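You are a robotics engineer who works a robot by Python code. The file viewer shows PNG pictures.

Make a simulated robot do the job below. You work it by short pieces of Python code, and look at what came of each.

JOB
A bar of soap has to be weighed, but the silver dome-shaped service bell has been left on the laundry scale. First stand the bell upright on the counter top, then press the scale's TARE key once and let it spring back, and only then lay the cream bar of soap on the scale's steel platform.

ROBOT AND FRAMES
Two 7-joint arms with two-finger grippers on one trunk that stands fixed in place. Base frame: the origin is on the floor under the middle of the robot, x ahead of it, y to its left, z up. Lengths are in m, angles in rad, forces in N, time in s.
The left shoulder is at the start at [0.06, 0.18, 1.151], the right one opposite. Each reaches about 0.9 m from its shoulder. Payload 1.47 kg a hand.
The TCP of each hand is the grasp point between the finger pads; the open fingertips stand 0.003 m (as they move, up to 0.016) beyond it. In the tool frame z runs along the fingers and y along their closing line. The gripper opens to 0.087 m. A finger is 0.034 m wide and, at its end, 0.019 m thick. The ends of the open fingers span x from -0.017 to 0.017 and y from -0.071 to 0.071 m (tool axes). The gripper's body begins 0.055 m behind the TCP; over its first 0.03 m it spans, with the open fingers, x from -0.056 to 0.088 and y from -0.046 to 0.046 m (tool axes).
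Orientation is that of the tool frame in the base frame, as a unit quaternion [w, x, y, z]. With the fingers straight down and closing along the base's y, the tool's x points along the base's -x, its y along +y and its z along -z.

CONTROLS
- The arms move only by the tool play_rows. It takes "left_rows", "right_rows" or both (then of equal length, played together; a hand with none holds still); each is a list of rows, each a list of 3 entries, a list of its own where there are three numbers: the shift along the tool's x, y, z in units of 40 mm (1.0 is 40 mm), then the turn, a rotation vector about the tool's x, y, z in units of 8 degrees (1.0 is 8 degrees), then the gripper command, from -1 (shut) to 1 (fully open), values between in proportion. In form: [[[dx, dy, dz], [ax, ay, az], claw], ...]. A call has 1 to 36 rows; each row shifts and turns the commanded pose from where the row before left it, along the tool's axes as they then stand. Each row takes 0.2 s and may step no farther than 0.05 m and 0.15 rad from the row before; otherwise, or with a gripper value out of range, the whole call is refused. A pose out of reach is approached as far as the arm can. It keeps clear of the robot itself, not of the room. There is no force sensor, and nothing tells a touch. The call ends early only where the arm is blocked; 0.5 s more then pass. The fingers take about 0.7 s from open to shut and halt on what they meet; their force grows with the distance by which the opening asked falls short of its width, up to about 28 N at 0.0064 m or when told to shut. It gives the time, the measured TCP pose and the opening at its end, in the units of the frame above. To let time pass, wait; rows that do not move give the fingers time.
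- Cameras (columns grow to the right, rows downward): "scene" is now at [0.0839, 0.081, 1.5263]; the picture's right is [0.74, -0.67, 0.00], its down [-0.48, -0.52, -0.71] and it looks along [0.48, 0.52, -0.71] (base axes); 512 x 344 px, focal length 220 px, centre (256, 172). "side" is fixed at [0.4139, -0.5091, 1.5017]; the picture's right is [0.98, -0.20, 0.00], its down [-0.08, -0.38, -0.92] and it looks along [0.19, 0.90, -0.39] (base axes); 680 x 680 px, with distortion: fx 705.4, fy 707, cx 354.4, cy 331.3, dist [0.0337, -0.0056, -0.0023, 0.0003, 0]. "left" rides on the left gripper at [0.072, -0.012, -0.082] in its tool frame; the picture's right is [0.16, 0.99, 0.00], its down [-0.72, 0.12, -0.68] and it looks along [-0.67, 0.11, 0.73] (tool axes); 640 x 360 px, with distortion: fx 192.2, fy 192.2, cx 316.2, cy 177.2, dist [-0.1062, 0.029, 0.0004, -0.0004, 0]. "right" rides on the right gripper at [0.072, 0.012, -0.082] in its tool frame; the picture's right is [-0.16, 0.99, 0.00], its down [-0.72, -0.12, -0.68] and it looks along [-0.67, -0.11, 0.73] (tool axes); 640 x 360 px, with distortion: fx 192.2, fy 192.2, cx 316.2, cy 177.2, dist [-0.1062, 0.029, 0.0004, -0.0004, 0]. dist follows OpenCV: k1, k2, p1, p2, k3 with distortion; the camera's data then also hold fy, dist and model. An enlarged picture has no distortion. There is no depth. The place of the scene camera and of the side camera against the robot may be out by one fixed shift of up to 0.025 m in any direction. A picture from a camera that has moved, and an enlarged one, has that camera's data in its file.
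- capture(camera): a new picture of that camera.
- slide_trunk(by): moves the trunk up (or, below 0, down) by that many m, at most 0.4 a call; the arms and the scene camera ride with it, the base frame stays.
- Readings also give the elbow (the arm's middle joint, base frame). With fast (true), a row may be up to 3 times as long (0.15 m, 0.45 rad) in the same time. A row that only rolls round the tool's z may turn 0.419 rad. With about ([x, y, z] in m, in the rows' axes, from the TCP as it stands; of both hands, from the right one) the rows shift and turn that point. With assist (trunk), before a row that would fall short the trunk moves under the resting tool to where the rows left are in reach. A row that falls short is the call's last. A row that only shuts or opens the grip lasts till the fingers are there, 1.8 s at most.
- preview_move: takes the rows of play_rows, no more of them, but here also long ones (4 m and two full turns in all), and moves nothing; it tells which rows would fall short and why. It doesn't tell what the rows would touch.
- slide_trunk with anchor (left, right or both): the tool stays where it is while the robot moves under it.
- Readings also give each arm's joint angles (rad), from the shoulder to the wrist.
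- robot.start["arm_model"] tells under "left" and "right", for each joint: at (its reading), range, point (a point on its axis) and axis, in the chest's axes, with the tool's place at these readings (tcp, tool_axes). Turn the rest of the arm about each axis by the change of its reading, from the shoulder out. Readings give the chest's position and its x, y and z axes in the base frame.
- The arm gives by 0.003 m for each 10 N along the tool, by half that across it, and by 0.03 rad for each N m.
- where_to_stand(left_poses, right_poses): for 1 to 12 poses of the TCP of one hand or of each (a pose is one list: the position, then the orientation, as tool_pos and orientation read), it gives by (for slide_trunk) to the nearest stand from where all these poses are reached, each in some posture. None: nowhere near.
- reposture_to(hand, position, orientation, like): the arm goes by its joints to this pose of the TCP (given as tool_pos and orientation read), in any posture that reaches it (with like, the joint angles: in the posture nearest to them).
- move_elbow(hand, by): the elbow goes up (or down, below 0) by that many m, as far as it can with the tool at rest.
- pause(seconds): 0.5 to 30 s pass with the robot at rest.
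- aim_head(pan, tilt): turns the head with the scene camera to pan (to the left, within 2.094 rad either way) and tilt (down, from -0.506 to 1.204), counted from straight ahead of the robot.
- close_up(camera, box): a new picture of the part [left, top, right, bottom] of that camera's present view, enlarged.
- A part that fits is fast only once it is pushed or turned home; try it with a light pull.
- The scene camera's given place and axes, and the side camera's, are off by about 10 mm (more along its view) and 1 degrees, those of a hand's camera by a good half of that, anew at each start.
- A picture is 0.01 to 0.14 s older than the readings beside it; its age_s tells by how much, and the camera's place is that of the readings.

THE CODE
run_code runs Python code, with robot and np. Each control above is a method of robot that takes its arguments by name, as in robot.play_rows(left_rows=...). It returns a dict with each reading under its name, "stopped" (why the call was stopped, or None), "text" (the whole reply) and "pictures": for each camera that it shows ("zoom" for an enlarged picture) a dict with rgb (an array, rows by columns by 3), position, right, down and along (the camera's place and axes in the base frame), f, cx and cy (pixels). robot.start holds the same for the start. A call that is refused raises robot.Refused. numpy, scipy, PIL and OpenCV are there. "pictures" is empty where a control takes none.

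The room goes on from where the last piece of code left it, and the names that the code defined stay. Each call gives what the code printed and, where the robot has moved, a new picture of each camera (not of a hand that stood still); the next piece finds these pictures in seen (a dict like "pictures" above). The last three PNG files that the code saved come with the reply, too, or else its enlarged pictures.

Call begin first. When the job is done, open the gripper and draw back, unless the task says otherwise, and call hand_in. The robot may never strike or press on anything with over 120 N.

Request:
begin()

```text
The code runs in /workdir/runs/start0.
clock: 0.0
left_tool_pos: [0.3768, 0.4625, 1.3631]
left_orientation: [0.0, 0.0, 1.0, 0.0]
left_opening: 0.0869
left_joint angles: [0.365, -0.042, -0.016, 1.388, -0.326, 1.658, -0.431]
left_elbow: [0.0774, 0.3123, 1.4927]
right_tool_pos: [0.5234, 0.0201, 1.3161]
right_orientation: [0.0, 0.0, 1.0, 0.0]
right_opening: 0.0868
right_joint angles: [-0.628, 0.546, -0.061, 1.206, -0.26, 1.583, 0.593]
right_elbow: [0.2405, -0.1573, 1.4697]
trunk travel left (down, up): [-0.15, 0.08]
chest position: [0.0306, 0.0005, 1.1503]
chest axes: [[1.0, 0.0002, 0.0], [-0.0002, 1.0, 0.0], [0.0, 0.0, 1.0]]
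head pan, tilt: [0.831, 0.785]
at 0 s; pictures: scene, right, left, side
```

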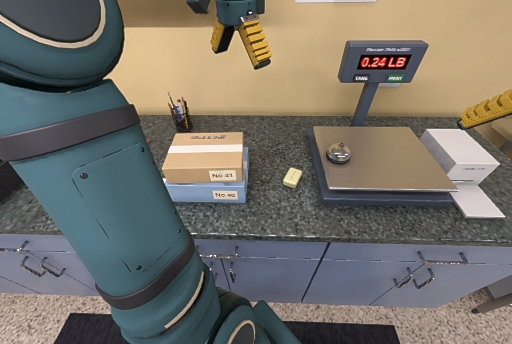

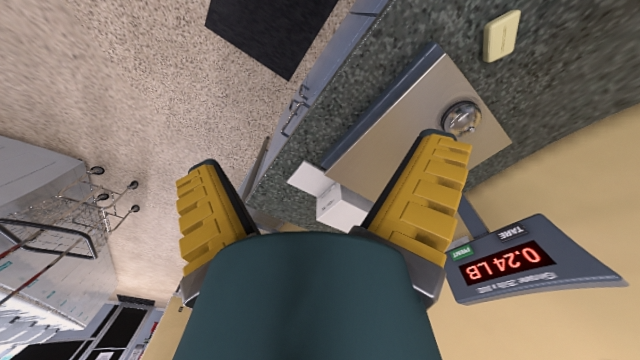

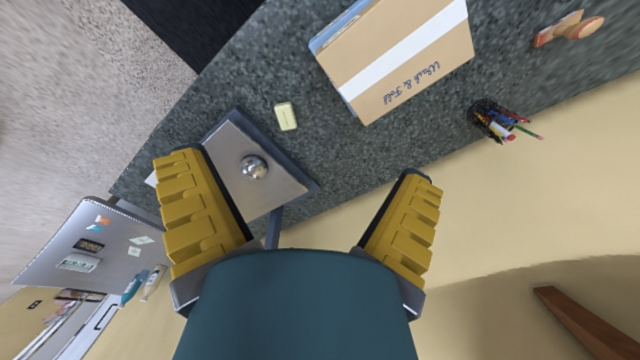

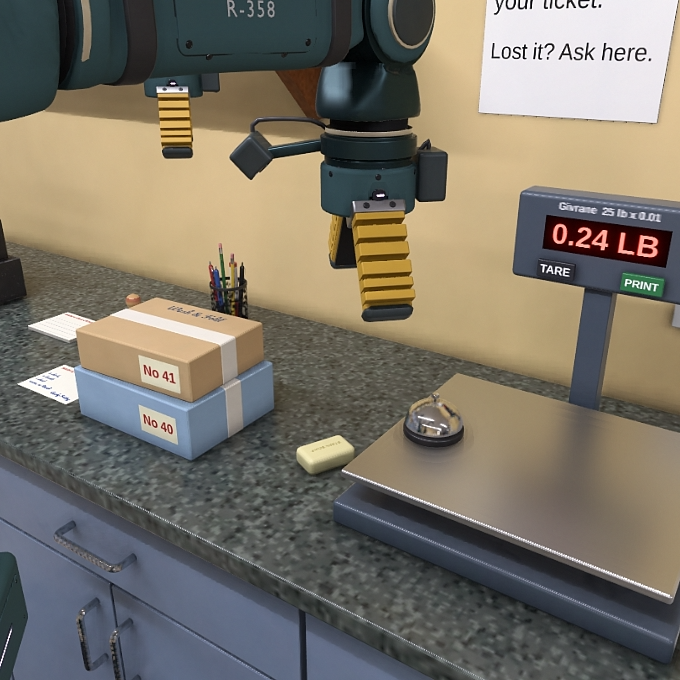

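```python
s=robot.start
print(s.keys())
for k,v in s.items():
    if k not in('pictures','text'): print(k,v)
for c,p in s['pictures'].items():
    print(c,{k:(v if k!='rgb' else v.shape) for k,v in p.items()})
z1=robot.close_up(camera='side',box=[280,360,500,500])
z2=robot.close_up(camera='scene',box=[260,110,400,210])
z3=robot.close_up(camera='scene',box=[320,20,450,120])
print(z1['text']); print({k:(v if k!='rgb' else v.shape) for k,v in z1['pictures']['zoom'].items()})
```

```text
dict_keys(['stopped', 'text', 'clock', 'left_tool_pos', 'left_orientation', 'left_opening', 'left_joint angles', 'left_elbow', 'right_tool_pos', 'right_orientation', 'right_opening', 'right_joint angles', 'right_elbow', 'trunk travel left (down, up)', 'chest position', 'chest axes', 'head pan, tilt', 'pictures', 'arm_model'])
stopped None
clock 0.0
left_tool_pos [0.3768, 0.4625, 1.3631]
left_orientation [0.0, 0.0, 1.0, 0.0]
left_opening 0.0869
left_joint angles [0.365, -0.042, -0.016, 1.388, -0.326, 1.658, -0.431]
left_elbow [0.0774, 0.3123, 1.4927]
right_tool_pos [0.5234, 0.0201, 1.3161]
right_orientation [0.0, 0.0, 1.0, 0.0]
right_opening 0.0868
right_joint angles [-0.628, 0.546, -0.061, 1.206, -0.26, 1.583, 0.593]
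right_elbow [0.2405, -0.1573, 1.4697]
trunk travel left (down, up) [-0.15, 0.08]
chest position [0.0306, 0.0005, 1.1503]
chest axes [[1.0, 0.0002, 0.0], [-0.0002, 1.0, 0.0], [0.0, 0.0, 1.0]]
head pan, tilt [0.831, 0.785]
arm_model {'left': {'at': [0.36442, -0.04189, -0.01484, 1.38719, -0.32603, 1.65719, -0.43022], 'range': [[-2.25147, 2.25147], [-1.46608, 2.05949], [-2.56563, 2.56563], [0.03491, 2.56563], [-2.86234, 2.86234], [-2.00713, 2.00713], [-3.00197, 3.00197]], 'point': [[0.03, 0.1229, -0.1556], [0.03, 0.1797, 0.0], [0.0257, 0.2156, 0.1031], [0.0506, 0.3129, 0.3402], [0.1401, 0.3672, 0.3849], [0.347, 0.4622, 0.4047], [0.347, 0.4622, 0.3347]], 'axis': [[0.0, 0.3429, 0.9394], [-0.3563, 0.8777, -0.3204], [0.0392, -0.3286, -0.9437], [-0.3702, 0.8724, -0.3191], [-0.9054, -0.4157, -0.0864], [-0.4173, 0.9088, -0.0001], [-0.0001, 0.0, 1.0]], 'slides': [False, False, False, False, False, False, False], 'tcp': [0.347, 0.4622, 0.2123], 'tool_axes': [[-1.0, -0.0002, -0.0001], [-0.0002, 1.0, 0.0], [0.0001, 0.0, -1.0]]}, 'right': {'at': [-0.62797, 0.54664, -0.06196, 1.20637, -0.26005, 1.58301, 0.59376], 'range': [[-2.25147, 2.25147], [-1.46608, 2.05949], [-2.56563, 2.56563], [0.03491, 2.56563], [-2.86234, 2.86234], [-2.00713, 2.00713], [-3.00197, 3.00197]], 'point': [[0.03, -0.1229, -0.1556], [0.03, -0.1797, 0.0], [0.0759, -0.1804, 0.0991], [0.2104, -0.1593, 0.3178], [0.3045, -0.1074, 0.3553], [0.4938, 0.0205, 0.3582], [0.4938, 0.0205, 0.2882]], 'axis': [[0.0, 0.3429, -0.9394], [-0.5876, 0.7601, 0.2775], [0.4206, -0.006, 0.9072], [-0.5437, 0.7989, 0.2574], [0.8285, 0.5598, 0.0123], [-0.5599, 0.8286, 0.0002], [-0.0001, 0.0002, -1.0]], 'slides': [False, False, False, False, False, False, False], 'tcp': [0.4938, 0.0206, 0.1658], 'tool_axes': [[-1.0, -0.0004, 0.0001], [-0.0004, 1.0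, 0.0002], [-0.0001, 0.0002, -1.0]]}}
scene {'position': array([0.0839, 0.081 , 1.5263]), 'right': array([ 0.7386, -0.6741,  0.    ]), 'down': array([-0.477 , -0.5227, -0.7066]), 'along': array([ 0.4763,  0.5219, -0.7076]), 'f': 219.5, 'cx': 256.0, 'cy': 172.0, 'age_s': 0.099, 'rgb': (344, 512, 3)}
right {'position': array([0.4509, 0.0318, 1.3974]), 'right': array([0.1593, 0.9872, 0.0012]), 'down': array([ 0.7227, -0.1174,  0.6811]), 'along': array([ 0.6725, -0.1076, -0.7322]), 'f': 192.2, 'cx': 316.2, 'cy': 177.2, 'fy': 192.2, 'dist': array([-0.1062,  0.029 ,  0.0004, -0.0004,  0.    ]), 'model': 'radial', 'age_s': 0.114, 'rgb': (360, 640, 3)}
left {'position': array([0.3042, 0.4506, 1.4437]), 'right': array([-1.575e-01,  9.875e-01,  3.000e-04]), 'down': array([0.7229, 0.1151, 0.6814]), 'along': array([ 0.6728,  0.1076, -0.732 ]), 'f': 192.2, 'cx': 316.2, 'cy': 177.2, 'fy': 192.2, 'dist': array([-0.1062,  0.029 ,  0.0004, -0.0004,  0.    ]), 'model': 'radial', 'age_s': 0.128, 'rgb': (360, 640, 3)}
side {'position': array([ 0.4139, -0.5091,  1.5017]), 'right': array([ 0.9793, -0.2026,  0.    ]), 'down': array([-0.0782, -0.3782, -0.9224]), 'along': array([ 0.1869,  0.9033, -0.3862]), 'f': 705.4, 'cx': 354.4, 'cy': 331.3, 'fy': 707.0, 'dist': array([ 0.0337, -0.0056, -0.0023,  0.0003,  0.    ]), 'model': 'radial', 'age_s': 0.132, 'rgb': (680, 680, 3)}
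3.09 times; it has an f, cx and cy of its own
{'position': array([ 0.4139, -0.5091,  1.5017]), 'right': array([ 0.9793, -0.2026,  0.    ]), 'down': array([-0.0782, -0.3782, -0.9224]), 'along': array([ 0.1869,  0.9033, -0.3862]), 'f': 2182.3, 'cx': 230.0, 'cy': 35.3, 'age_s': 0.132, 'rgb': (680, 680, 3)}
at 0 s; pictures: 002_zoom.png, 003_zoom.png, 004_zoom.png
```

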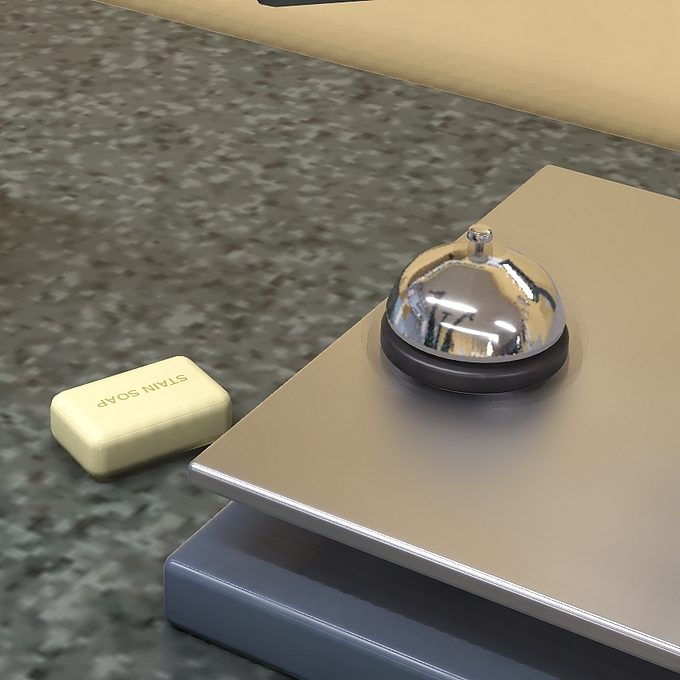

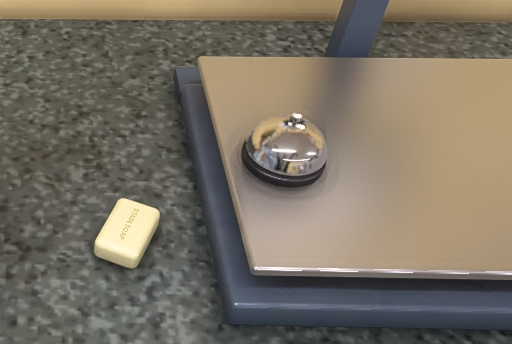

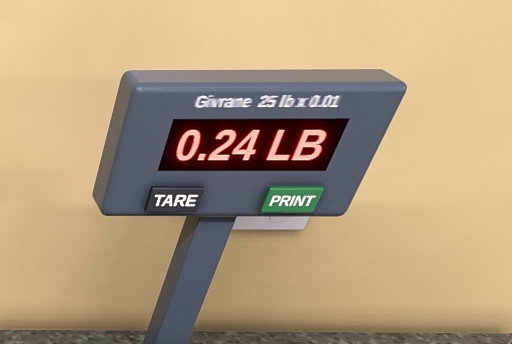

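```python
import cv2
from scipy.spatial.transform import Rotation as Rot
from PIL import Image, ImageDraw
def ray(p,u,v):
    fx=p['f']; fy=p.get('fy',fx)
    if 'dist' in p and p['dist'] is not None:
        K=np.array([[fx,0,p['cx']],[0,fy,p['cy']],[0,0,1]])
        q=cv2.undistortPointsIter(np.array([[[u,v]]],float),K,np.array(p['dist'],float),None,None,(3,100,1e-9))[0,0]
    else: q=[(u-p['cx'])/fx,(v-p['cy'])/fy]
    d=np.array(p['along'])+q[0]*np.array(p['right'])+q[1]*np.array(p['down'])
    return np.array(p['position'],float),d/np.linalg.norm(d)
def proj(p,X):
    X=np.atleast_2d(X)-np.array(p['position'])
    c=np.stack([X@p['right'],X@p['down'],X@p['along']],1)
    fx=p['f']; fy=p.get('fy',fx)
    K=np.array([[fx,0,p['cx']],[0,fy,p['cy']],[0,0,1]])
    d=np.array(p['dist'],float) if 'dist' in p and p['dist'] is not None else np.zeros(5)
    return cv2.projectPoints(c,np.zeros(3),np.zeros(3),K,d)[0][:,0]
def tri(*obs):
    A=np.zeros((3,3));b=np.zeros(3);rs=[]
    for p,u,v in obs:
        o,d=ray(p,u,v);M=np.eye(3)-np.outer(d,d);A+=M;b+=M@o;rs.append((o,M))
    X=np.linalg.solve(A,b)
    return X.round(4),[round(float(np.linalg.norm(M@(X-o))),4) for o,M in rs]
def onz(p,u,v,z):
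    o,d=ray(p,u,v);return (o+d*(z-o[2])/d[2]).round(4)
Z1=z1['pictures']['zoom'];Z2=z2['pictures']['zoom'];Z3=z3['pictures']['zoom']
P0=s['pictures']
print('bell knob',tri((Z1,480,233),(Z2,297,118)))
print('plat FL',tri((Z1,189,465),(Z2,252,269)))
print('plat BL',tri((Z1,549,165),(Z2,199,57)))
print('soap',tri((Z1,142,394),(Z2,128,226)))
print('base FL bottom',tri((Z1,166,622),(Z2,226,323)))
print('tare',tri((P0['side'],555,271),(Z3,175,201)))
print('print',tri((P0['side'],642,286),(Z3,293,201)))
print('tare R',tri((P0['side'],555,271),(Z3,175,201),(P0['right'],511,232)))
print('soap all',tri((Z1,142,394),(Z2,128,226),(P0['right'],503,36),(P0['left'],286,116)))
print('soap hands',tri((P0['right'],503,36),(P0['left'],286,116)))
z4=robot.close_up(camera='side',box=[500,170,680,350]);Z4=z4['pictures']['zoom']
z5=robot.close_up(camera='left',box=[190,80,340,230]);Z5=z5['pictures']['zoom']
z6=robot.close_up(camera='right',box=[400,0,560,160]);Z6=z6['pictures']['zoom']
```

```text
bell knob (array([0.7056, 0.3241, 1.0487]), [0.01, 0.01])
plat FL (array([0.5606, 0.2603, 0.9857]), [0.0093, 0.0093])
plat BL (array([0.8066, 0.5079, 0.9854]), [0.0108, 0.0108])
soap (array([0.5638, 0.4059, 0.9304]), [0.0088, 0.0088])
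base FL bottom (array([0.5515, 0.2628, 0.9056]), [0.0108, 0.0108])
tare (array([0.9138, 0.4181, 1.188 ]), [0.0116, 0.0116])
print (array([1.0018, 0.3317, 1.1885]), [0.0128, 0.0128])
tare R (array([0.909 , 0.4228, 1.1858]), [0.0108, 0.0157, 0.0129])
soap all (array([0.5536, 0.4036, 0.9363]), [0.0114, 0.0123, 0.0126, 0.0018])
soap hands (array([0.5438, 0.4043, 0.9451]), [0.0035, 0.0035])
at 0 s; pictures: 005_zoom.png, 006_zoom.png, 007_zoom.png
```

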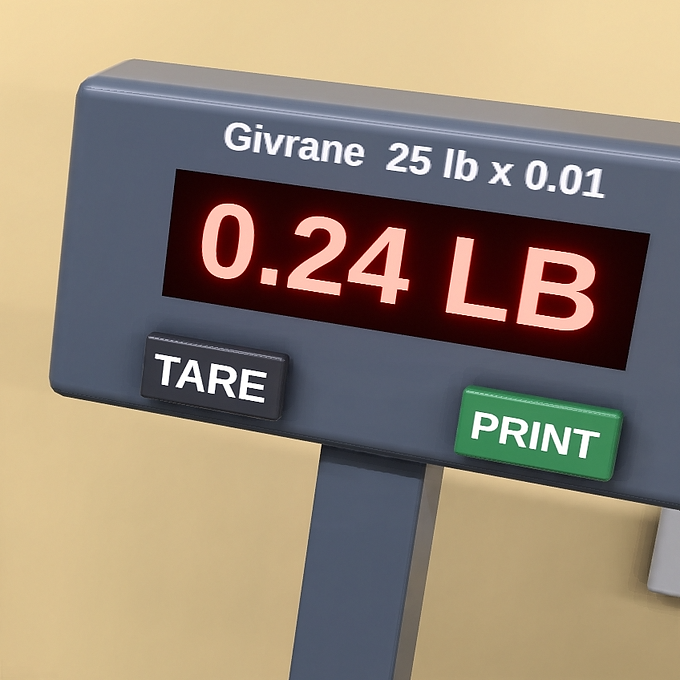

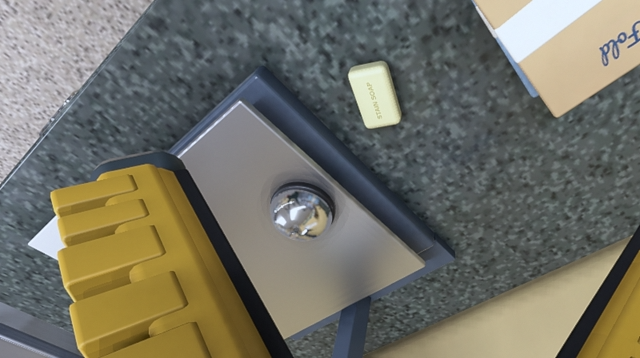

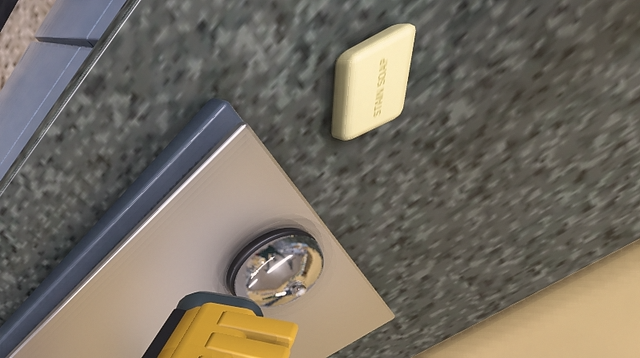

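```python
state=dict(robot.start)
def upd(r):
    for k,v in r.items():
        if k not in('pictures',): state[k]=v
    return r
def q2R(q): return Rot.from_quat([q[1],q[2],q[3],q[0]]).as_matrix()
def R2q(R):
    q=Rot.from_matrix(R).as_quat(); return [float(q[3]),float(q[0]),float(q[1]),float(q[2])]
def pose(h): return np.array(state[h+'_tool_pos'],float),q2R(state[h+'_orientation'])
Rdown=q2R([0,0,1,0])
def Rz(d): return Rot.from_euler('z',d,degrees=True).as_matrix()
def Ry(d): return Rot.from_euler('y',d,degrees=True).as_matrix()
def Rx(d): return Rot.from_euler('x',d,degrees=True).as_matrix()
def ori(yaw,pitch=0,roll=0):
    # pitch>0: fingers swing from straight down toward the heading yaw; roll about the tool z
    return Rz(yaw)@Ry(-pitch)@Rdown@Rz(roll)
grip={'left':1.0,'right':1.0}
def mkrows(p0,R0,p1,R1,g,step=0.03,astep=0.1,nmin=1):
    rv=Rot.from_matrix(R0.T@R1).as_rotvec()
    n=max(nmin,int(np.ceil(np.linalg.norm(p1-p0)/step)),int(np.ceil(np.linalg.norm(rv)/astep)))
    rows=[];R=R0.copy();dR=Rot.from_rotvec(rv/n).as_matrix()
    for i in range(n):
        rows.append([[float(x) for x in R.T@(p1-p0)/n/0.04],[float(x) for x in np.degrees(rv/n)/8],float(g)])
        R=R@dR
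    return rows
def show(h):
    p,R=pose(h)
    print(h,'t',state['clock'],'pos',p.round(4),'z',R[:,2].round(3),'y',R[:,1].round(3),'open',state[h+'_opening'],'elbow',state[h+'_elbow'],'q',state[h+'_joint angles'],'stopped',state['stopped'])
def move(h,p1,R1=None,step=0.03,astep=0.1,g=None,quiet=False,**kw):
    p0,R0=pose(h)
    if R1 is None:R1=R0
    if g is not None: grip[h]=g
    rows=mkrows(p0,R0,np.array(p1,float),R1,grip[h],step,astep)
    for i in range(0,len(rows),36):
        r=upd(robot.play_rows(**{h+'_rows':rows[i:i+36]},**kw))
        if r['stopped']: print('STOP',r['stopped']);break
    if not quiet:
        show(h);p,R=pose(h);print('  err',(p-np.array(p1)).round(4),np.degrees(Rot.from_matrix(R@R1.T).as_rotvec()).round(2))
    return r
def prev(h,p1,R1=None,p0=None,R0=None):
    a,b=pose(h)
    if R1 is None:R1=b
    rows=mkrows(a,b,np.array(p1,float),R1,grip[h],0.045,0.14)
    r=robot.preview_move(**{h+'_rows':rows});print(r['text']);return r
def setgrip(h,g):
    grip[h]=g
    r=upd(robot.play_rows(**{h+'_rows':[[[0,0,0],[0,0,0],float(g)]]}));show(h);return r
def cap(c):
    r=robot.capture(camera=c);return r['pictures'][c]
def zoom(c,box):
    return robot.close_up(camera=c,box=[int(x) for x in box])['pictures']['zoom']
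def save(p,name,scale=1):
    im=Image.fromarray(np.asarray(p['rgb'],np.uint8))
    if scale!=1: im=im.resize((int(im.width*scale),int(im.height*scale)),Image.LANCZOS)
    im.save(name)
prev('left',[0.60,0.36,1.25],ori(45))
r=move('left',[0.60,0.36,1.25],ori(45))
print(r['text'])
```

```text
every row is in reach
left t 2.6 pos [0.6004 0.3601 1.2507] z [-0.003  0.001 -1.   ] y [-0.704  0.71   0.003] open 0.0869 elbow [0.2688, 0.3083, 1.423] q [0.129, 0.506, 0.007, 1.07, -0.351, 1.527, 0.668] stopped None
  err [0.0004 0.0001 0.0007] [ 0.06  0.15 -0.23]
clock: 2.6
left_tool_pos: [0.6004, 0.3601, 1.2507]
left_orientation: [-0.001, -0.381, 0.925, 0.001]
left_opening: 0.0869
left_joint angles: [0.129, 0.506, 0.007, 1.07, -0.351, 1.527, 0.668]
left_elbow: [0.2688, 0.3083, 1.423]
right_tool_pos: [0.5231, 0.0214, 1.317]
right_orientation: [0.0, 0.0, 1.0, 0.0]
right_opening: 0.0868
right_joint angles: [-0.628, 0.546, -0.061, 1.206, -0.26, 1.583, 0.593]
right_elbow: [0.2405, -0.1573, 1.4697]
left joints allow a turn about the tool's z of: [3.84, -2.443]
trunk travel left (down, up): [-0.15, 0.08]
chest position: [0.0301, 0.0005, 1.1504]
chest axes: [[1.0, -0.0001, 0.0004], [0.0001, 1.0, 0.0], [-0.0004, 0.0, 1.0]]
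head pan, tilt: [0.831, 0.785]
at 3 s; pictures: scene, left, side
```

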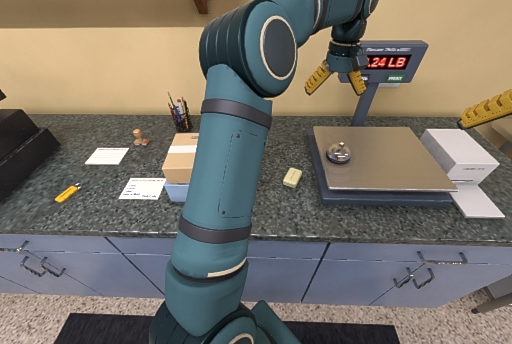

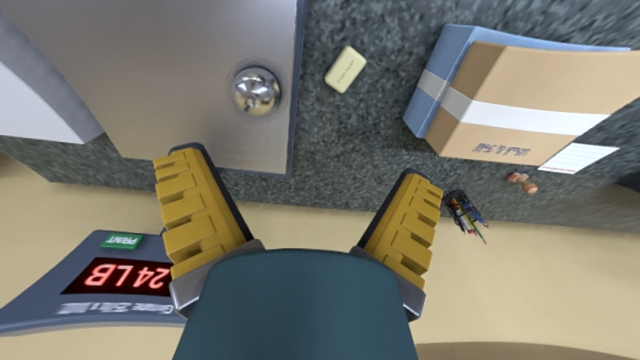

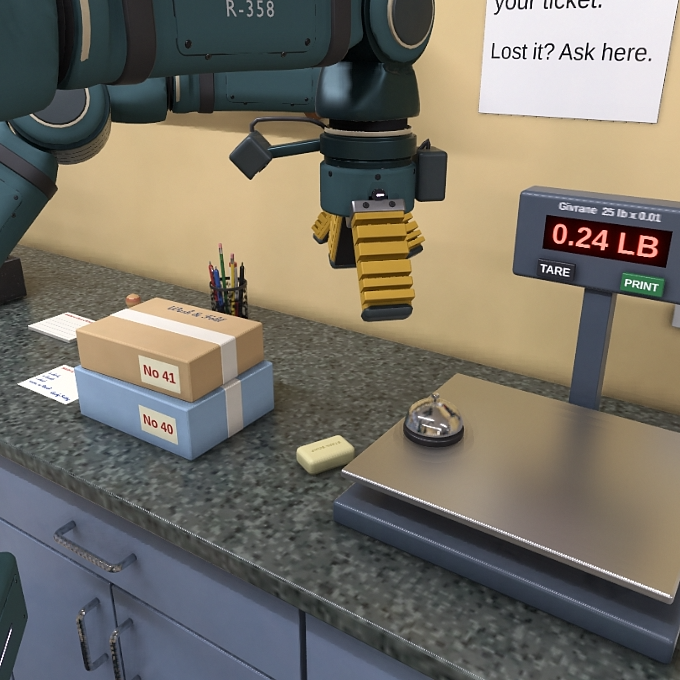

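```python
views=[]
def rec(h='left',boxes=()):
    p=cap(h); d={'pose':pose(h),'full':p,'z':[zoom(h,b) for b in boxes]}
    views.append(d); return d
prev('right',[0.28,-0.28,1.15],ori(0))
r=move('right',[0.33,-0.2,1.28],ori(0))
r=move('right',[0.28,-0.28,1.15],ori(0))
v=rec('left',[[160,0,400,180]])
print({k:(x if k!='rgb' else x.shape) for k,x in v['z'][0].items()})
```

```text
every row is in reach
right t 5.1 pos [ 0.3347 -0.2032  1.2803] z [ 0.002  0.002 -1.   ] y [-0.     1.     0.002] open 0.0868 elbow [0.0223, -0.3298, 1.4797] q [-0.499, -0.234, -0.152, 2.065, -0.365, 1.44, 0.424] stopped None
  err [ 0.0047 -0.0032  0.0003] [ 0.11 -0.11  0.  ]
right t 6.6 pos [ 0.2782 -0.2779  1.1486] z [ 0.     0.002 -1.   ] y [0.    1.    0.002] open 0.0868 elbow [-0.031, -0.3484, 1.461] q [-0.379, -0.38, -0.393, 2.459, -0.555, 1.108, 0.281] stopped None
  err [-0.0018  0.0021 -0.0014] [0.11 0.   0.  ]
{'position': array([0.5555, 0.2999, 1.3321]), 'right': array([-0.8071,  0.5904,  0.0027]), 'down': array([0.4342, 0.5905, 0.6803]), 'along': array([ 0.4001,  0.5502, -0.733 ]), 'f': 345.4, 'cx': 392.5, 'cy': 352.9, 'age_s': 0.118, 'rgb': (358, 640, 3)}
at 7 s; pictures: scene, right, side, 015_zoom.png
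```

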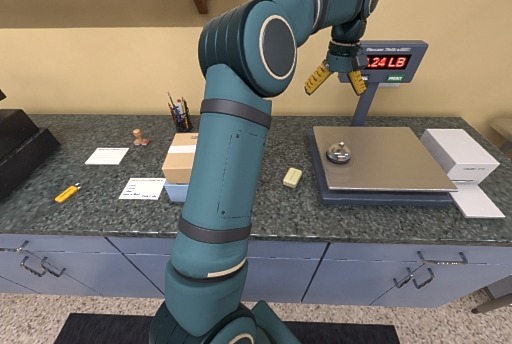

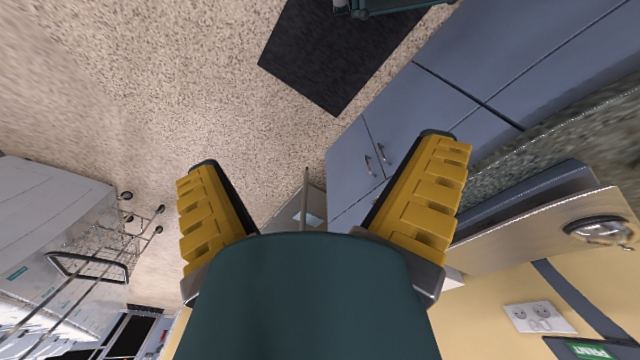

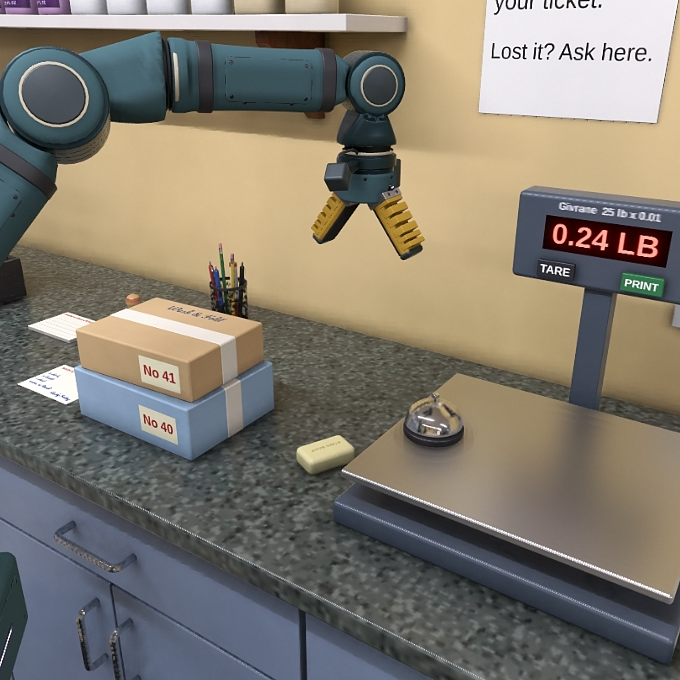

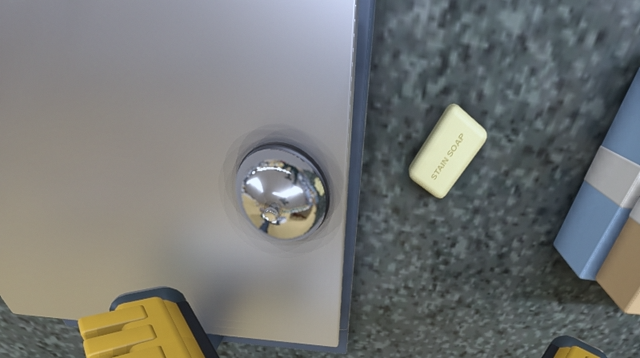

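```python
B=[[200,0,440,135],[200,110,440,245]]
views=[]
rec('left',B)
for p,R in [([0.56,0.40,1.14],ori(45,-25)),([0.56,0.36,1.12],ori(0,-15)),([0.52,0.33,1.13],ori(90,-10)),([0.50,0.34,1.12],ori(45,10))]:
    move('left',p,R); upd(robot.pause(seconds=0.5)); rec('left',B)
W=np.vstack([np.hstack([views[1]['full']['rgb'],views[2]['full']['rgb']]),np.hstack([views[3]['full']['rgb'],views[4]['full']['rgb']])])
Image.fromarray(W).save('m.png')
```

```text
left t 8.1 pos [0.5599 0.4014 1.1375] z [-0.292 -0.301 -0.908] y [-0.71   0.704 -0.006] open 0.0869 elbow [0.2961, 0.3529, 1.3678] q [0.361, 0.668, 0.01, 1.054, -0.136, 1.688, 0.49] stopped None
  err [-0.0001  0.0014 -0.0025] [-0.07 -0.39  0.22]
left t 11.0 pos [0.5624 0.3607 1.1193] z [-0.264 -0.006 -0.965] y [-0.003  1.    -0.006] open 0.0869 elbow [0.2868, 0.3314, 1.396] q [0.271, 0.593, 0.098, 1.311, -0.436, 1.47, -0.038] stopped None
  err [ 0.0024  0.0007 -0.0007] [-0.33  0.29  0.16]
left t 15.1 pos [0.5204 0.3303 1.1299] z [ 0.003 -0.172 -0.985] y [-1.     0.001 -0.003] open 0.0869 elbow [0.2101, 0.3212, 1.4542] q [0.162, 0.333, -0.105, 1.684, -0.155, 1.082, 1.379] stopped None
  err [ 0.0004  0.0003 -0.0001] [ 0.1  -0.17 -0.07]
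left t 17.8 pos [0.4997 0.3389 1.1189] z [ 0.122  0.126 -0.984] y [-0.707  0.708  0.003] open 0.0869 elbow [0.1771, 0.3149, 1.4696] q [0.106, 0.232, -0.075, 1.913, -0.574, 0.862, 0.935] stopped None
  err [-0.0003 -0.0011 -0.0011] [ 0.19  0.03 -0.04]
at 18 s; pictures: scene, left, side, m.png
```

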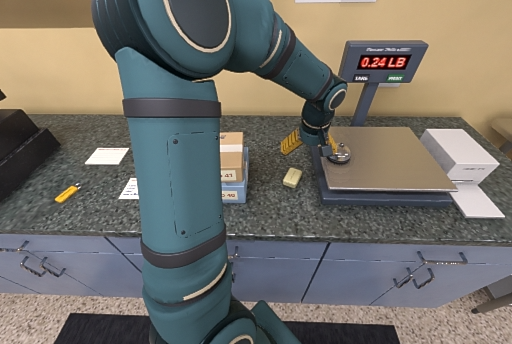

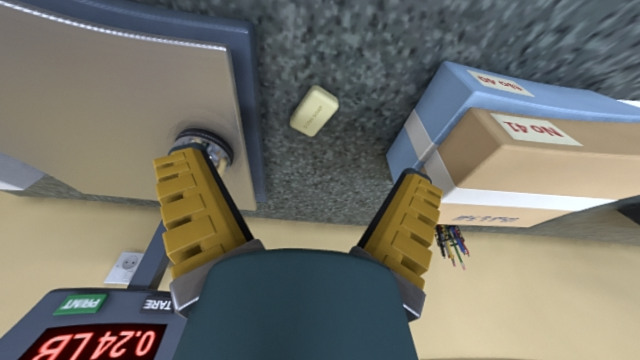

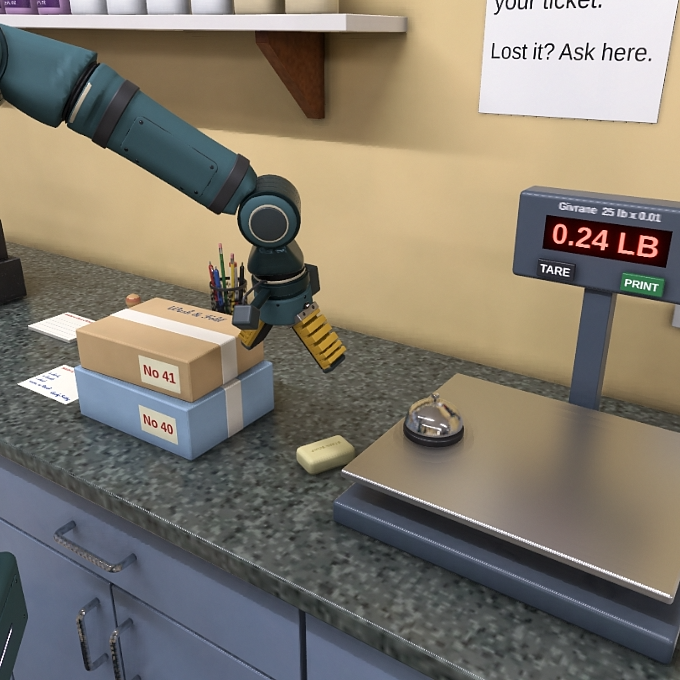

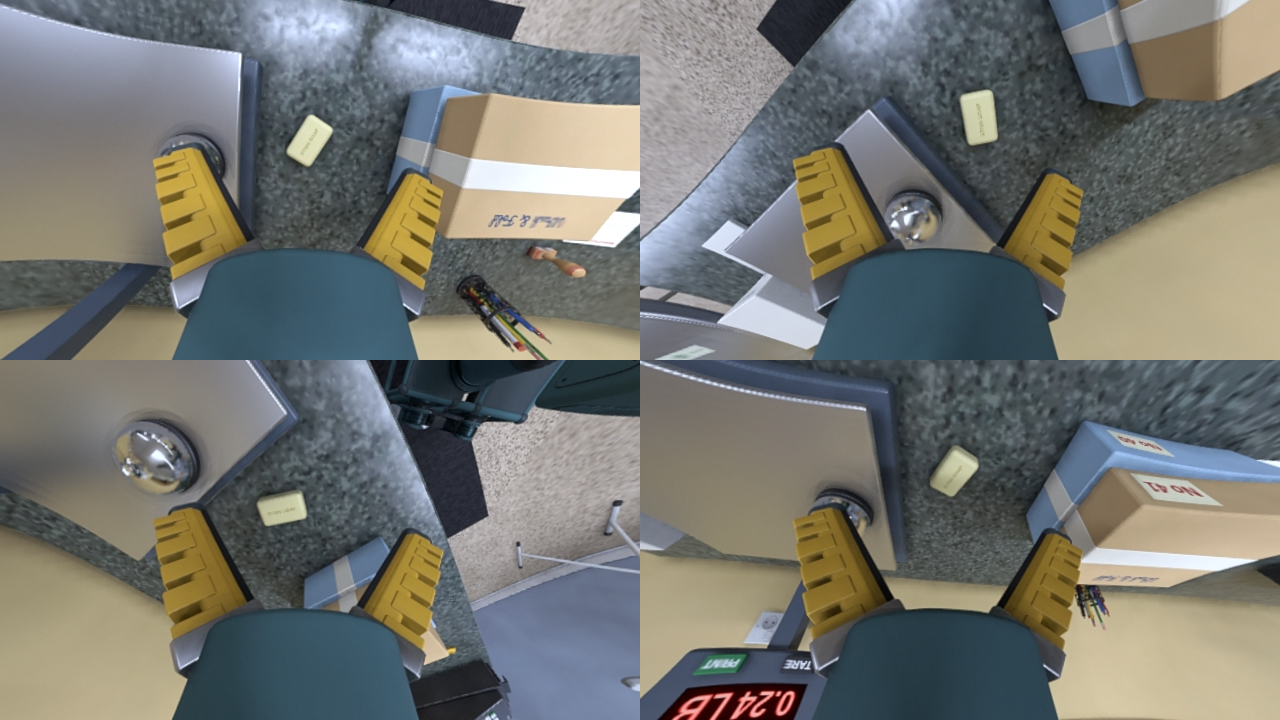

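```python
X0,X1,Y0,Y1,RES=0.30,0.85,0.10,0.75,0.001
def rect(p,z,X0=X0,X1=X1,Y0=Y0,Y1=Y1,res=RES):
    xs=np.arange(X0,X1,res);ys=np.arange(Y1,Y0,-res)
    XX,YY=np.meshgrid(xs,ys);G=np.stack([XX.ravel(),YY.ravel(),np.full(XX.size,z)],1)
    D=G-np.array(p['position']);c=np.stack([D@p['right'],D@p['down'],D@p['along']],1)
    x=c[:,0]/c[:,2];y=c[:,1]/c[:,2];bad=c[:,2]<0.01
    if 'dist' in p:
        k1,k2,p1,p2,k3=p['dist'];r2=x*x+y*y;f=1+k1*r2+k2*r2*r2
        x,y=x*f+2*p1*x*y+p2*(r2+2*x*x),y*f+p1*(r2+2*y*y)+2*p2*x*y
    u=x*p['f']+p['cx'];v=y*p.get('fy',p['f'])+p['cy'];u[bad]=-10
    return cv2.remap(np.asarray(p['rgb'],np.uint8),u.reshape(XX.shape).astype('f4'),v.reshape(XX.shape).astype('f4'),cv2.INTER_CUBIC)
ims=[rect(v['full'],0.915) for v in views]+[rect(P0['side'],0.915)]
Image.fromarray(np.vstack([np.hstack(ims[:3]),np.hstack(ims[3:6])])).save('m.png')
for v in views:
    p,R=v['pose'];c=v['full']
    print((R.T@(c['position']-p)).round(4),(R.T@c['along']).round(4),(R.T@c['right']).round(4))
```

```text
[ 0.0747 -0.0107 -0.0815] [-0.6721  0.1081  0.7326] [1.590e-01 9.873e-01 1.000e-04]
[ 0.0727 -0.0097 -0.0803] [-0.6706  0.1083  0.7339] [ 0.158   0.9874 -0.0014]
[ 0.0718 -0.0122 -0.0809] [-0.6727  0.1094  0.7318] [ 0.1568  0.9876 -0.0034]
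[ 0.0726 -0.0107 -0.0806] [-0.6725  0.108   0.7322] [ 1.583e-01  9.874e-01 -4.000e-04]
[ 0.0725 -0.0109 -0.0821] [-0.6721  0.1086  0.7324] [ 1.593e-01  9.872e-01 -2.000e-04]
at 18 s; pictures: m.png
```

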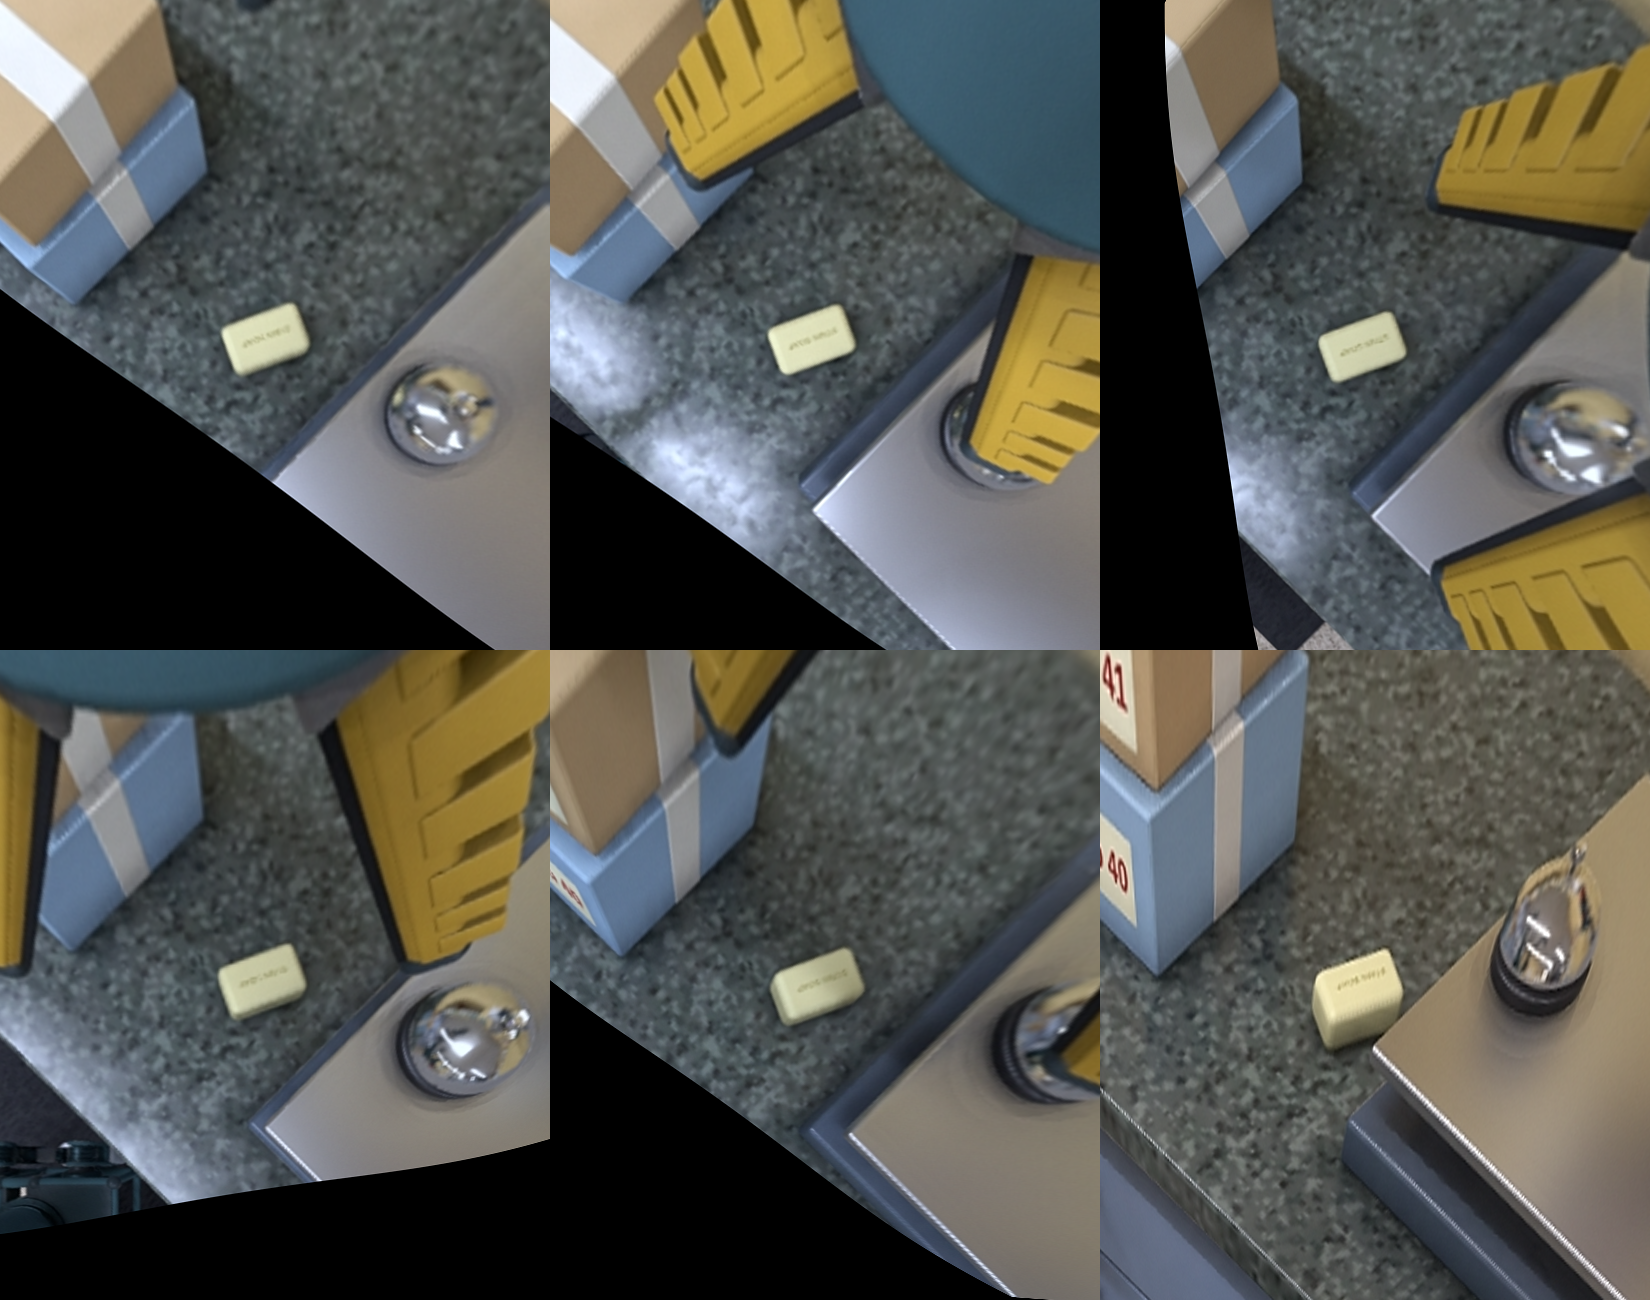

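```python
from scipy.optimize import least_squares
def hp(im):
    g=cv2.cvtColor(im,cv2.COLOR_RGB2GRAY).astype('f4')
    return cv2.GaussianBlur(g,(0,0),1.2)-cv2.GaussianBlur(g,(0,0),6)
def cmask(im):
    f=cv2.GaussianBlur(im,(0,0),2).astype(int)
    m=(abs(f[...,0]-f[...,2])<18)&(abs(f[...,1]-f[...,0])<18)&(f.sum(2)>90)&(f[...,1]>=f[...,2]-6)
    return m
sideZ=zoom('side',[180,330,460,610]); sceneZ=zoom('scene',[235,110,385,240])
cams=[(i,v['full']) for i,v in enumerate(views)]+[('side',P0['side']),('scene',Z2)]
ZC=0.915
R_=[rect(c,ZC) for _,c in cams];H=[hp(i) for i in R_];M=[cmask(i) for i in R_]
def px2w(u,v):return np.array([X0+u*RES,Y1-v*RES,ZC])
tracks=[];hw=17;sr=35
ref=5
for v in range(60,590,20):
  for u in range(60,490,20):
    if M[ref][v-hw:v+hw+1,u-hw:u+hw+1].mean()<0.98: continue
    T=H[ref][v-hw:v+hw+1,u-hw:u+hw+1]
    if T.std()<2: continue
    tr={ref:proj(cams[ref][1],px2w(u,v))[0]}
    for j in range(len(cams)):
        if j==ref: continue
        S=H[j][v-hw-sr:v+hw+sr+1,u-hw-sr:u+hw+sr+1]
        C=cv2.matchTemplate(S,T,cv2.TM_CCOEFF_NORMED);_,mx,_,(a,b)=cv2.minMaxLoc(C)
        if mx<0.68 or a in(0,2*sr) or b in (0,2*sr): continue
        da=0.5*(C[b,a-1]-C[b,a+1])/(C[b,a-1]-2*mx+C[b,a+1]);db=0.5*(C[b-1,a]-C[b+1,a])/(C[b-1,a]-2*mx+C[b+1,a])
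        tr[j]=proj(cams[j][1],px2w(u+a+da-sr,v+b+db-sr))[0]
    if len(tr)>=3: tracks.append(tr)
print(len(tracks),[sum(j in t for t in tracks) for j in range(len(cams))])
def adj(p,d,frame='cam'):
    q=dict(p);A=np.stack([p['right'],p['down'],p['along']],1)
    u_,_,vt=np.linalg.svd(A);A=u_@vt
    q['position']=np.array(p['position'])+A@d[:3]
    A2=A@Rot.from_rotvec(d[3:6]).as_matrix()
    q['right'],q['down'],q['along']=A2.T
    return q
rays=[]
for j,(n,c) in enumerate(cams):
    A=np.stack([c['right'],c['down'],c['along']],1)
    idx=[i for i,t in enumerate(tracks) if j in t]
    rays.append((np.array(idx,int),np.array([np.linalg.solve(A,ray(c,*tracks[i][j])[1]) for i in idx]).reshape(-1,3)))
NV=len(views)
def camsof(x):
    out=[]
    for j,(n,c) in enumerate(cams):
        if j<NV: out.append(adj(adj(c,x[1:7]),x[19+6*j:25+6*j]))
        elif n=='side': out.append(adj(c,x[7:13]))
        else: out.append(adj(c,x[13:19]))
    return out
def res(x,ret=False):
    cs=camsof(x);S=np.zeros((len(tracks),2));N=np.zeros(len(tracks));PP=[]
    for c,(idx,d) in zip(cs,rays):
        D=d@np.stack([c['right'],c['down'],c['along']],0);P=c['position']+D*((x[0]-c['position'][2])/D[:,2])[:,None]
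        PP.append(P[:,:2]);S[idx]+=P[:,:2];N[idx]+=1
    S/=N[:,None]
    r=[(P-S[idx]).ravel()/0.001 for P,(idx,d) in zip(PP,rays)]
    if ret:return r
    pr=[x[1:4]/0.004,x[4:7]/0.008,x[7:10]/0.015,x[10:13]/0.015,x[13:16]/0.015,x[16:19]/0.015]+[x[19+6*j:25+6*j]/np.array([.0007]*3+[.0015]*3) for j in range(NV)]
    return np.concatenate(r+pr)
x0=np.zeros(19+6*NV);x0[0]=ZC
sol=least_squares(res,x0,loss='soft_l1',x_scale=0.001);x=sol.x
sd=np.sqrt(np.diag(np.linalg.inv(sol.jac.T@sol.jac)))
np.set_printoptions(suppress=True,linewidth=150)
print('z',x[0],sd[0]);print('left',x[1:7].round(4),sd[1:7].round(4));print('side',x[7:13].round(4),sd[7:13].round(4));print('scene',x[13:19].round(4));print(x[19:].reshape(-1,6).round(4))
print([round(float(np.median(abs(r))),2) for r in res(x,True) if len(r)])
```

```text
259 [222, 146, 187, 122, 235, 259, 119]
z 1.0546985886906521 0.004386420094094007
left [-0.0306 -0.0464  0.1662 -0.0115 -0.0017  0.004 ] [0.001  0.0022 0.0037 0.018  0.0082 0.0094]
side [-0.0375  0.084   0.9521 -0.0001  0.0001  0.0001] [0.0011 0.0039 0.0031 0.0149 0.0149 0.0149]
scene [ 0.1756 -0.0186  0.6825  0.      0.0001  0.0001]
[[ 0.052  -0.1278  0.0481  0.      0.     -0.    ]
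 [-0.0112 -0.0393 -0.0001  0.     -0.     -0.    ]
 [ 0.0007  0.0006 -0.0096 -0.      0.      0.    ]
 [ 0.0001  0.0001  0.0017 -0.      0.      0.    ]
 [-0.0139  0.005  -0.0005 -0.     -0.     -0.    ]]
[0.01, 0.01, 0.01, 0.01, 0.01, 0.01, 0.02]
at 18 s; pictures: 041_zoom.png, 042_zoom.png
```

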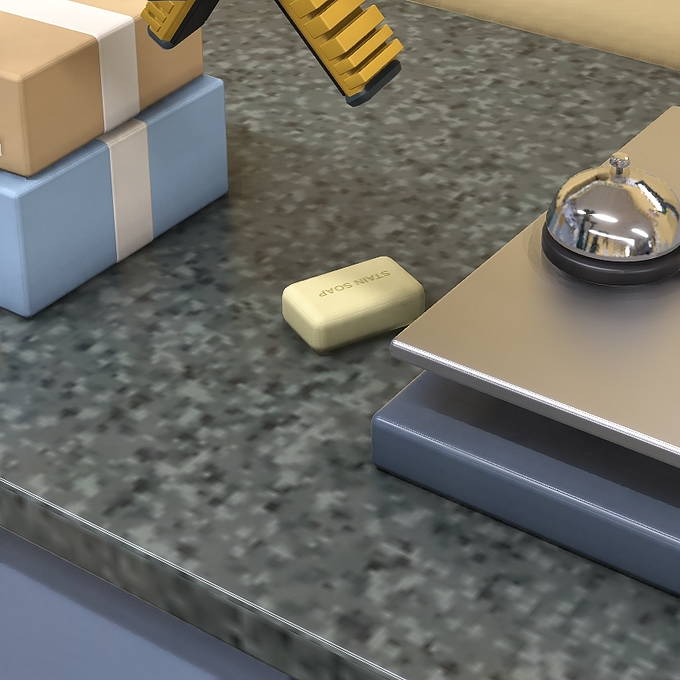

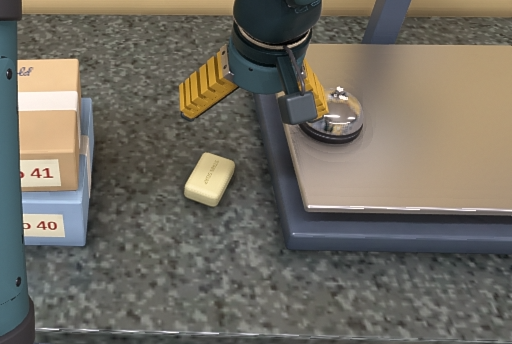

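```python
def res(x,ret=False):
    cs=camsof(x);S=np.zeros((len(tracks),3));N=np.zeros(len(tracks))
    for c,(idx,d) in zip(cs,rays):
        D=d@np.stack([c['right'],c['down'],c['along']],0);P=c['position']+D*((x[0]-c['position'][2])/D[:,2])[:,None]
        S[idx]+=P;N[idx]+=1
    S/=N[:,None];r=[]
    for c,(idx,d) in zip(cs,rays):
        Q=(S[idx]-c['position'])@np.stack([c['right'],c['down'],c['along']],1)
        e=(Q[:,:2]/Q[:,2:]-d[:,:2]/d[:,2:]).ravel()*c['f']/0.5
        r.append(e if ret else np.sign(e)*np.sqrt(np.log1p(e*e)))
    if ret:return r
    pr=[x[1:4]/0.004,x[4:7]/0.008,x[7:10]/0.015,x[10:13]/0.015,x[13:16]/0.015,x[16:19]/0.015]+[x[19+6*j:25+6*j]/np.array([.0007]*3+[.0015]*3) for j in range(NV)]
    return np.concatenate(r+pr)
sol=least_squares(res,x0,x_scale=0.001);x=sol.x
sd=np.sqrt(np.diag(np.linalg.inv(sol.jac.T@sol.jac)))
print('z',x[0],sd[0]);print('left',x[1:7].round(4),sd[1:7].round(4));print('side',x[7:13].round(4),sd[7:13].round(4));print('scene',x[13:19].round(4));print(x[19:].reshape(-1,6).round(4))
print([round(float(np.median(abs(r))),2) for r in res(x,True) if len(r)])
```

```text
z 0.9018554924701039 0.001909010758780429
left [ 0.0053 -0.0023 -0.0075  0.0017  0.0058  0.0068] [0.0009 0.0012 0.0017 0.0017 0.0027 0.0034]
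side [-0.0112 -0.0017  0.0193  0.0016  0.0044 -0.0077] [0.0036 0.0022 0.0054 0.0013 0.0038 0.0021]
scene [-0.0085  0.0043  0.0092 -0.0096 -0.0022  0.0159]
[[-0.0001  0.      0.     -0.0008 -0.0001 -0.0005]
 [-0.0009  0.0003  0.0005 -0.0008 -0.0017 -0.0002]
 [ 0.0006 -0.0001 -0.0007  0.0012 -0.0006  0.0013]
 [ 0.0007 -0.0001 -0.0002  0.0002  0.0015 -0.0004]
 [-0.0001 -0.0002  0.0002  0.0002  0.0011  0.0001]]
[0.07, 0.15, 0.2, 0.1, 0.12, 0.17, 3.36]
at 18 s; pictures: none, as the robot has not moved
```

```python
def resS(d):
    y=x.copy();y[13:19]=d
    e=res(y,True)[6];return np.concatenate([e,d/0.015])
ss=least_squares(resS,x[13:19],x_scale=0.001,loss='soft_l1');x[13:19]=ss.x
sol=least_squares(res,x,x_scale=0.001);x=sol.x
print('z',x[0]);print('left',x[1:7].round(4));print('side',x[7:13].round(4));print('scene',x[13:19].round(4))
print([round(float(np.median(abs(r))),2) for r in res(x,True) if len(r)])
CAL={'left':x[1:7].copy(),'side':x[7:13].copy(),'scene':x[13:19].copy()}
L=lambda p:adj(p,CAL['left']);SD=lambda p:adj(p,CAL['side']);SC=lambda p:adj(p,CAL['scene'])
print('bell knob',tri((SD(Z1),480,233),(SC(Z2),297,118)))
print('plat FL',tri((SD(Z1),189,465),(SC(Z2),252,269)))
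print('plat BL',tri((SD(Z1),549,165),(SC(Z2),199,57)))
print('soap',tri((SD(Z1),142,394),(SC(Z2),128,226),(L(Z5),376,99)))
print('tare',tri((SD(Z4),211,378),(SC(Z3),175,201)))
print('print',tri((SD(Z4),535,436),(SC(Z3),293,201)))
print('tare3',tri((SD(Z4),211,378),(SC(Z3),175,201),(L(views[4]['full']),158,304)))
zb=zoom('side',[378,370,492,484])
move('left',[0.60,0.27,1.12],ori(20,0))
```

```text
z 0.9018553411384889
left [ 0.0053 -0.0023 -0.0075  0.0017  0.0058  0.0068]
side [-0.0112 -0.0017  0.0193  0.0016  0.0044 -0.0077]
scene [-0.0085  0.0043  0.0092 -0.0096 -0.0022  0.0159]
[0.07, 0.15, 0.2, 0.1, 0.12, 0.17, 3.36]
bell knob (array([0.693 , 0.3266, 1.0448]), [0.0004, 0.0004])
plat FL (array([0.5507, 0.2662, 0.9816]), [0.0004, 0.0004])
plat BL (array([0.7928, 0.5067, 0.9826]), [0.0005, 0.0005])
soap (array([0.5554, 0.412 , 0.9254]), [0.0009, 0.0013, 0.0006])
tare (array([0.8955, 0.4145, 1.1837]), [0.0005, 0.0005])
print (array([0.9793, 0.3286, 1.1843]), [0.0003, 0.0003])
tare3 (array([0.8948, 0.4142, 1.1845]), [0.0006, 0.0011, 0.0013])
left t 19.7 pos [0.5997 0.2716 1.1207] z [-0.     0.002 -1.   ] y [-0.347  0.938  0.002] open 0.0869 elbow [0.2795, 0.2992, 1.4221] q [0.101, 0.546, 0.068, 1.464, -0.424, 1.154, 0.49] stopped None
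  err [-0.0003  0.0016  0.0007] [0.11 0.02 0.28]
at 20 s; pictures: scene, left, side, 043_zoom.png
```

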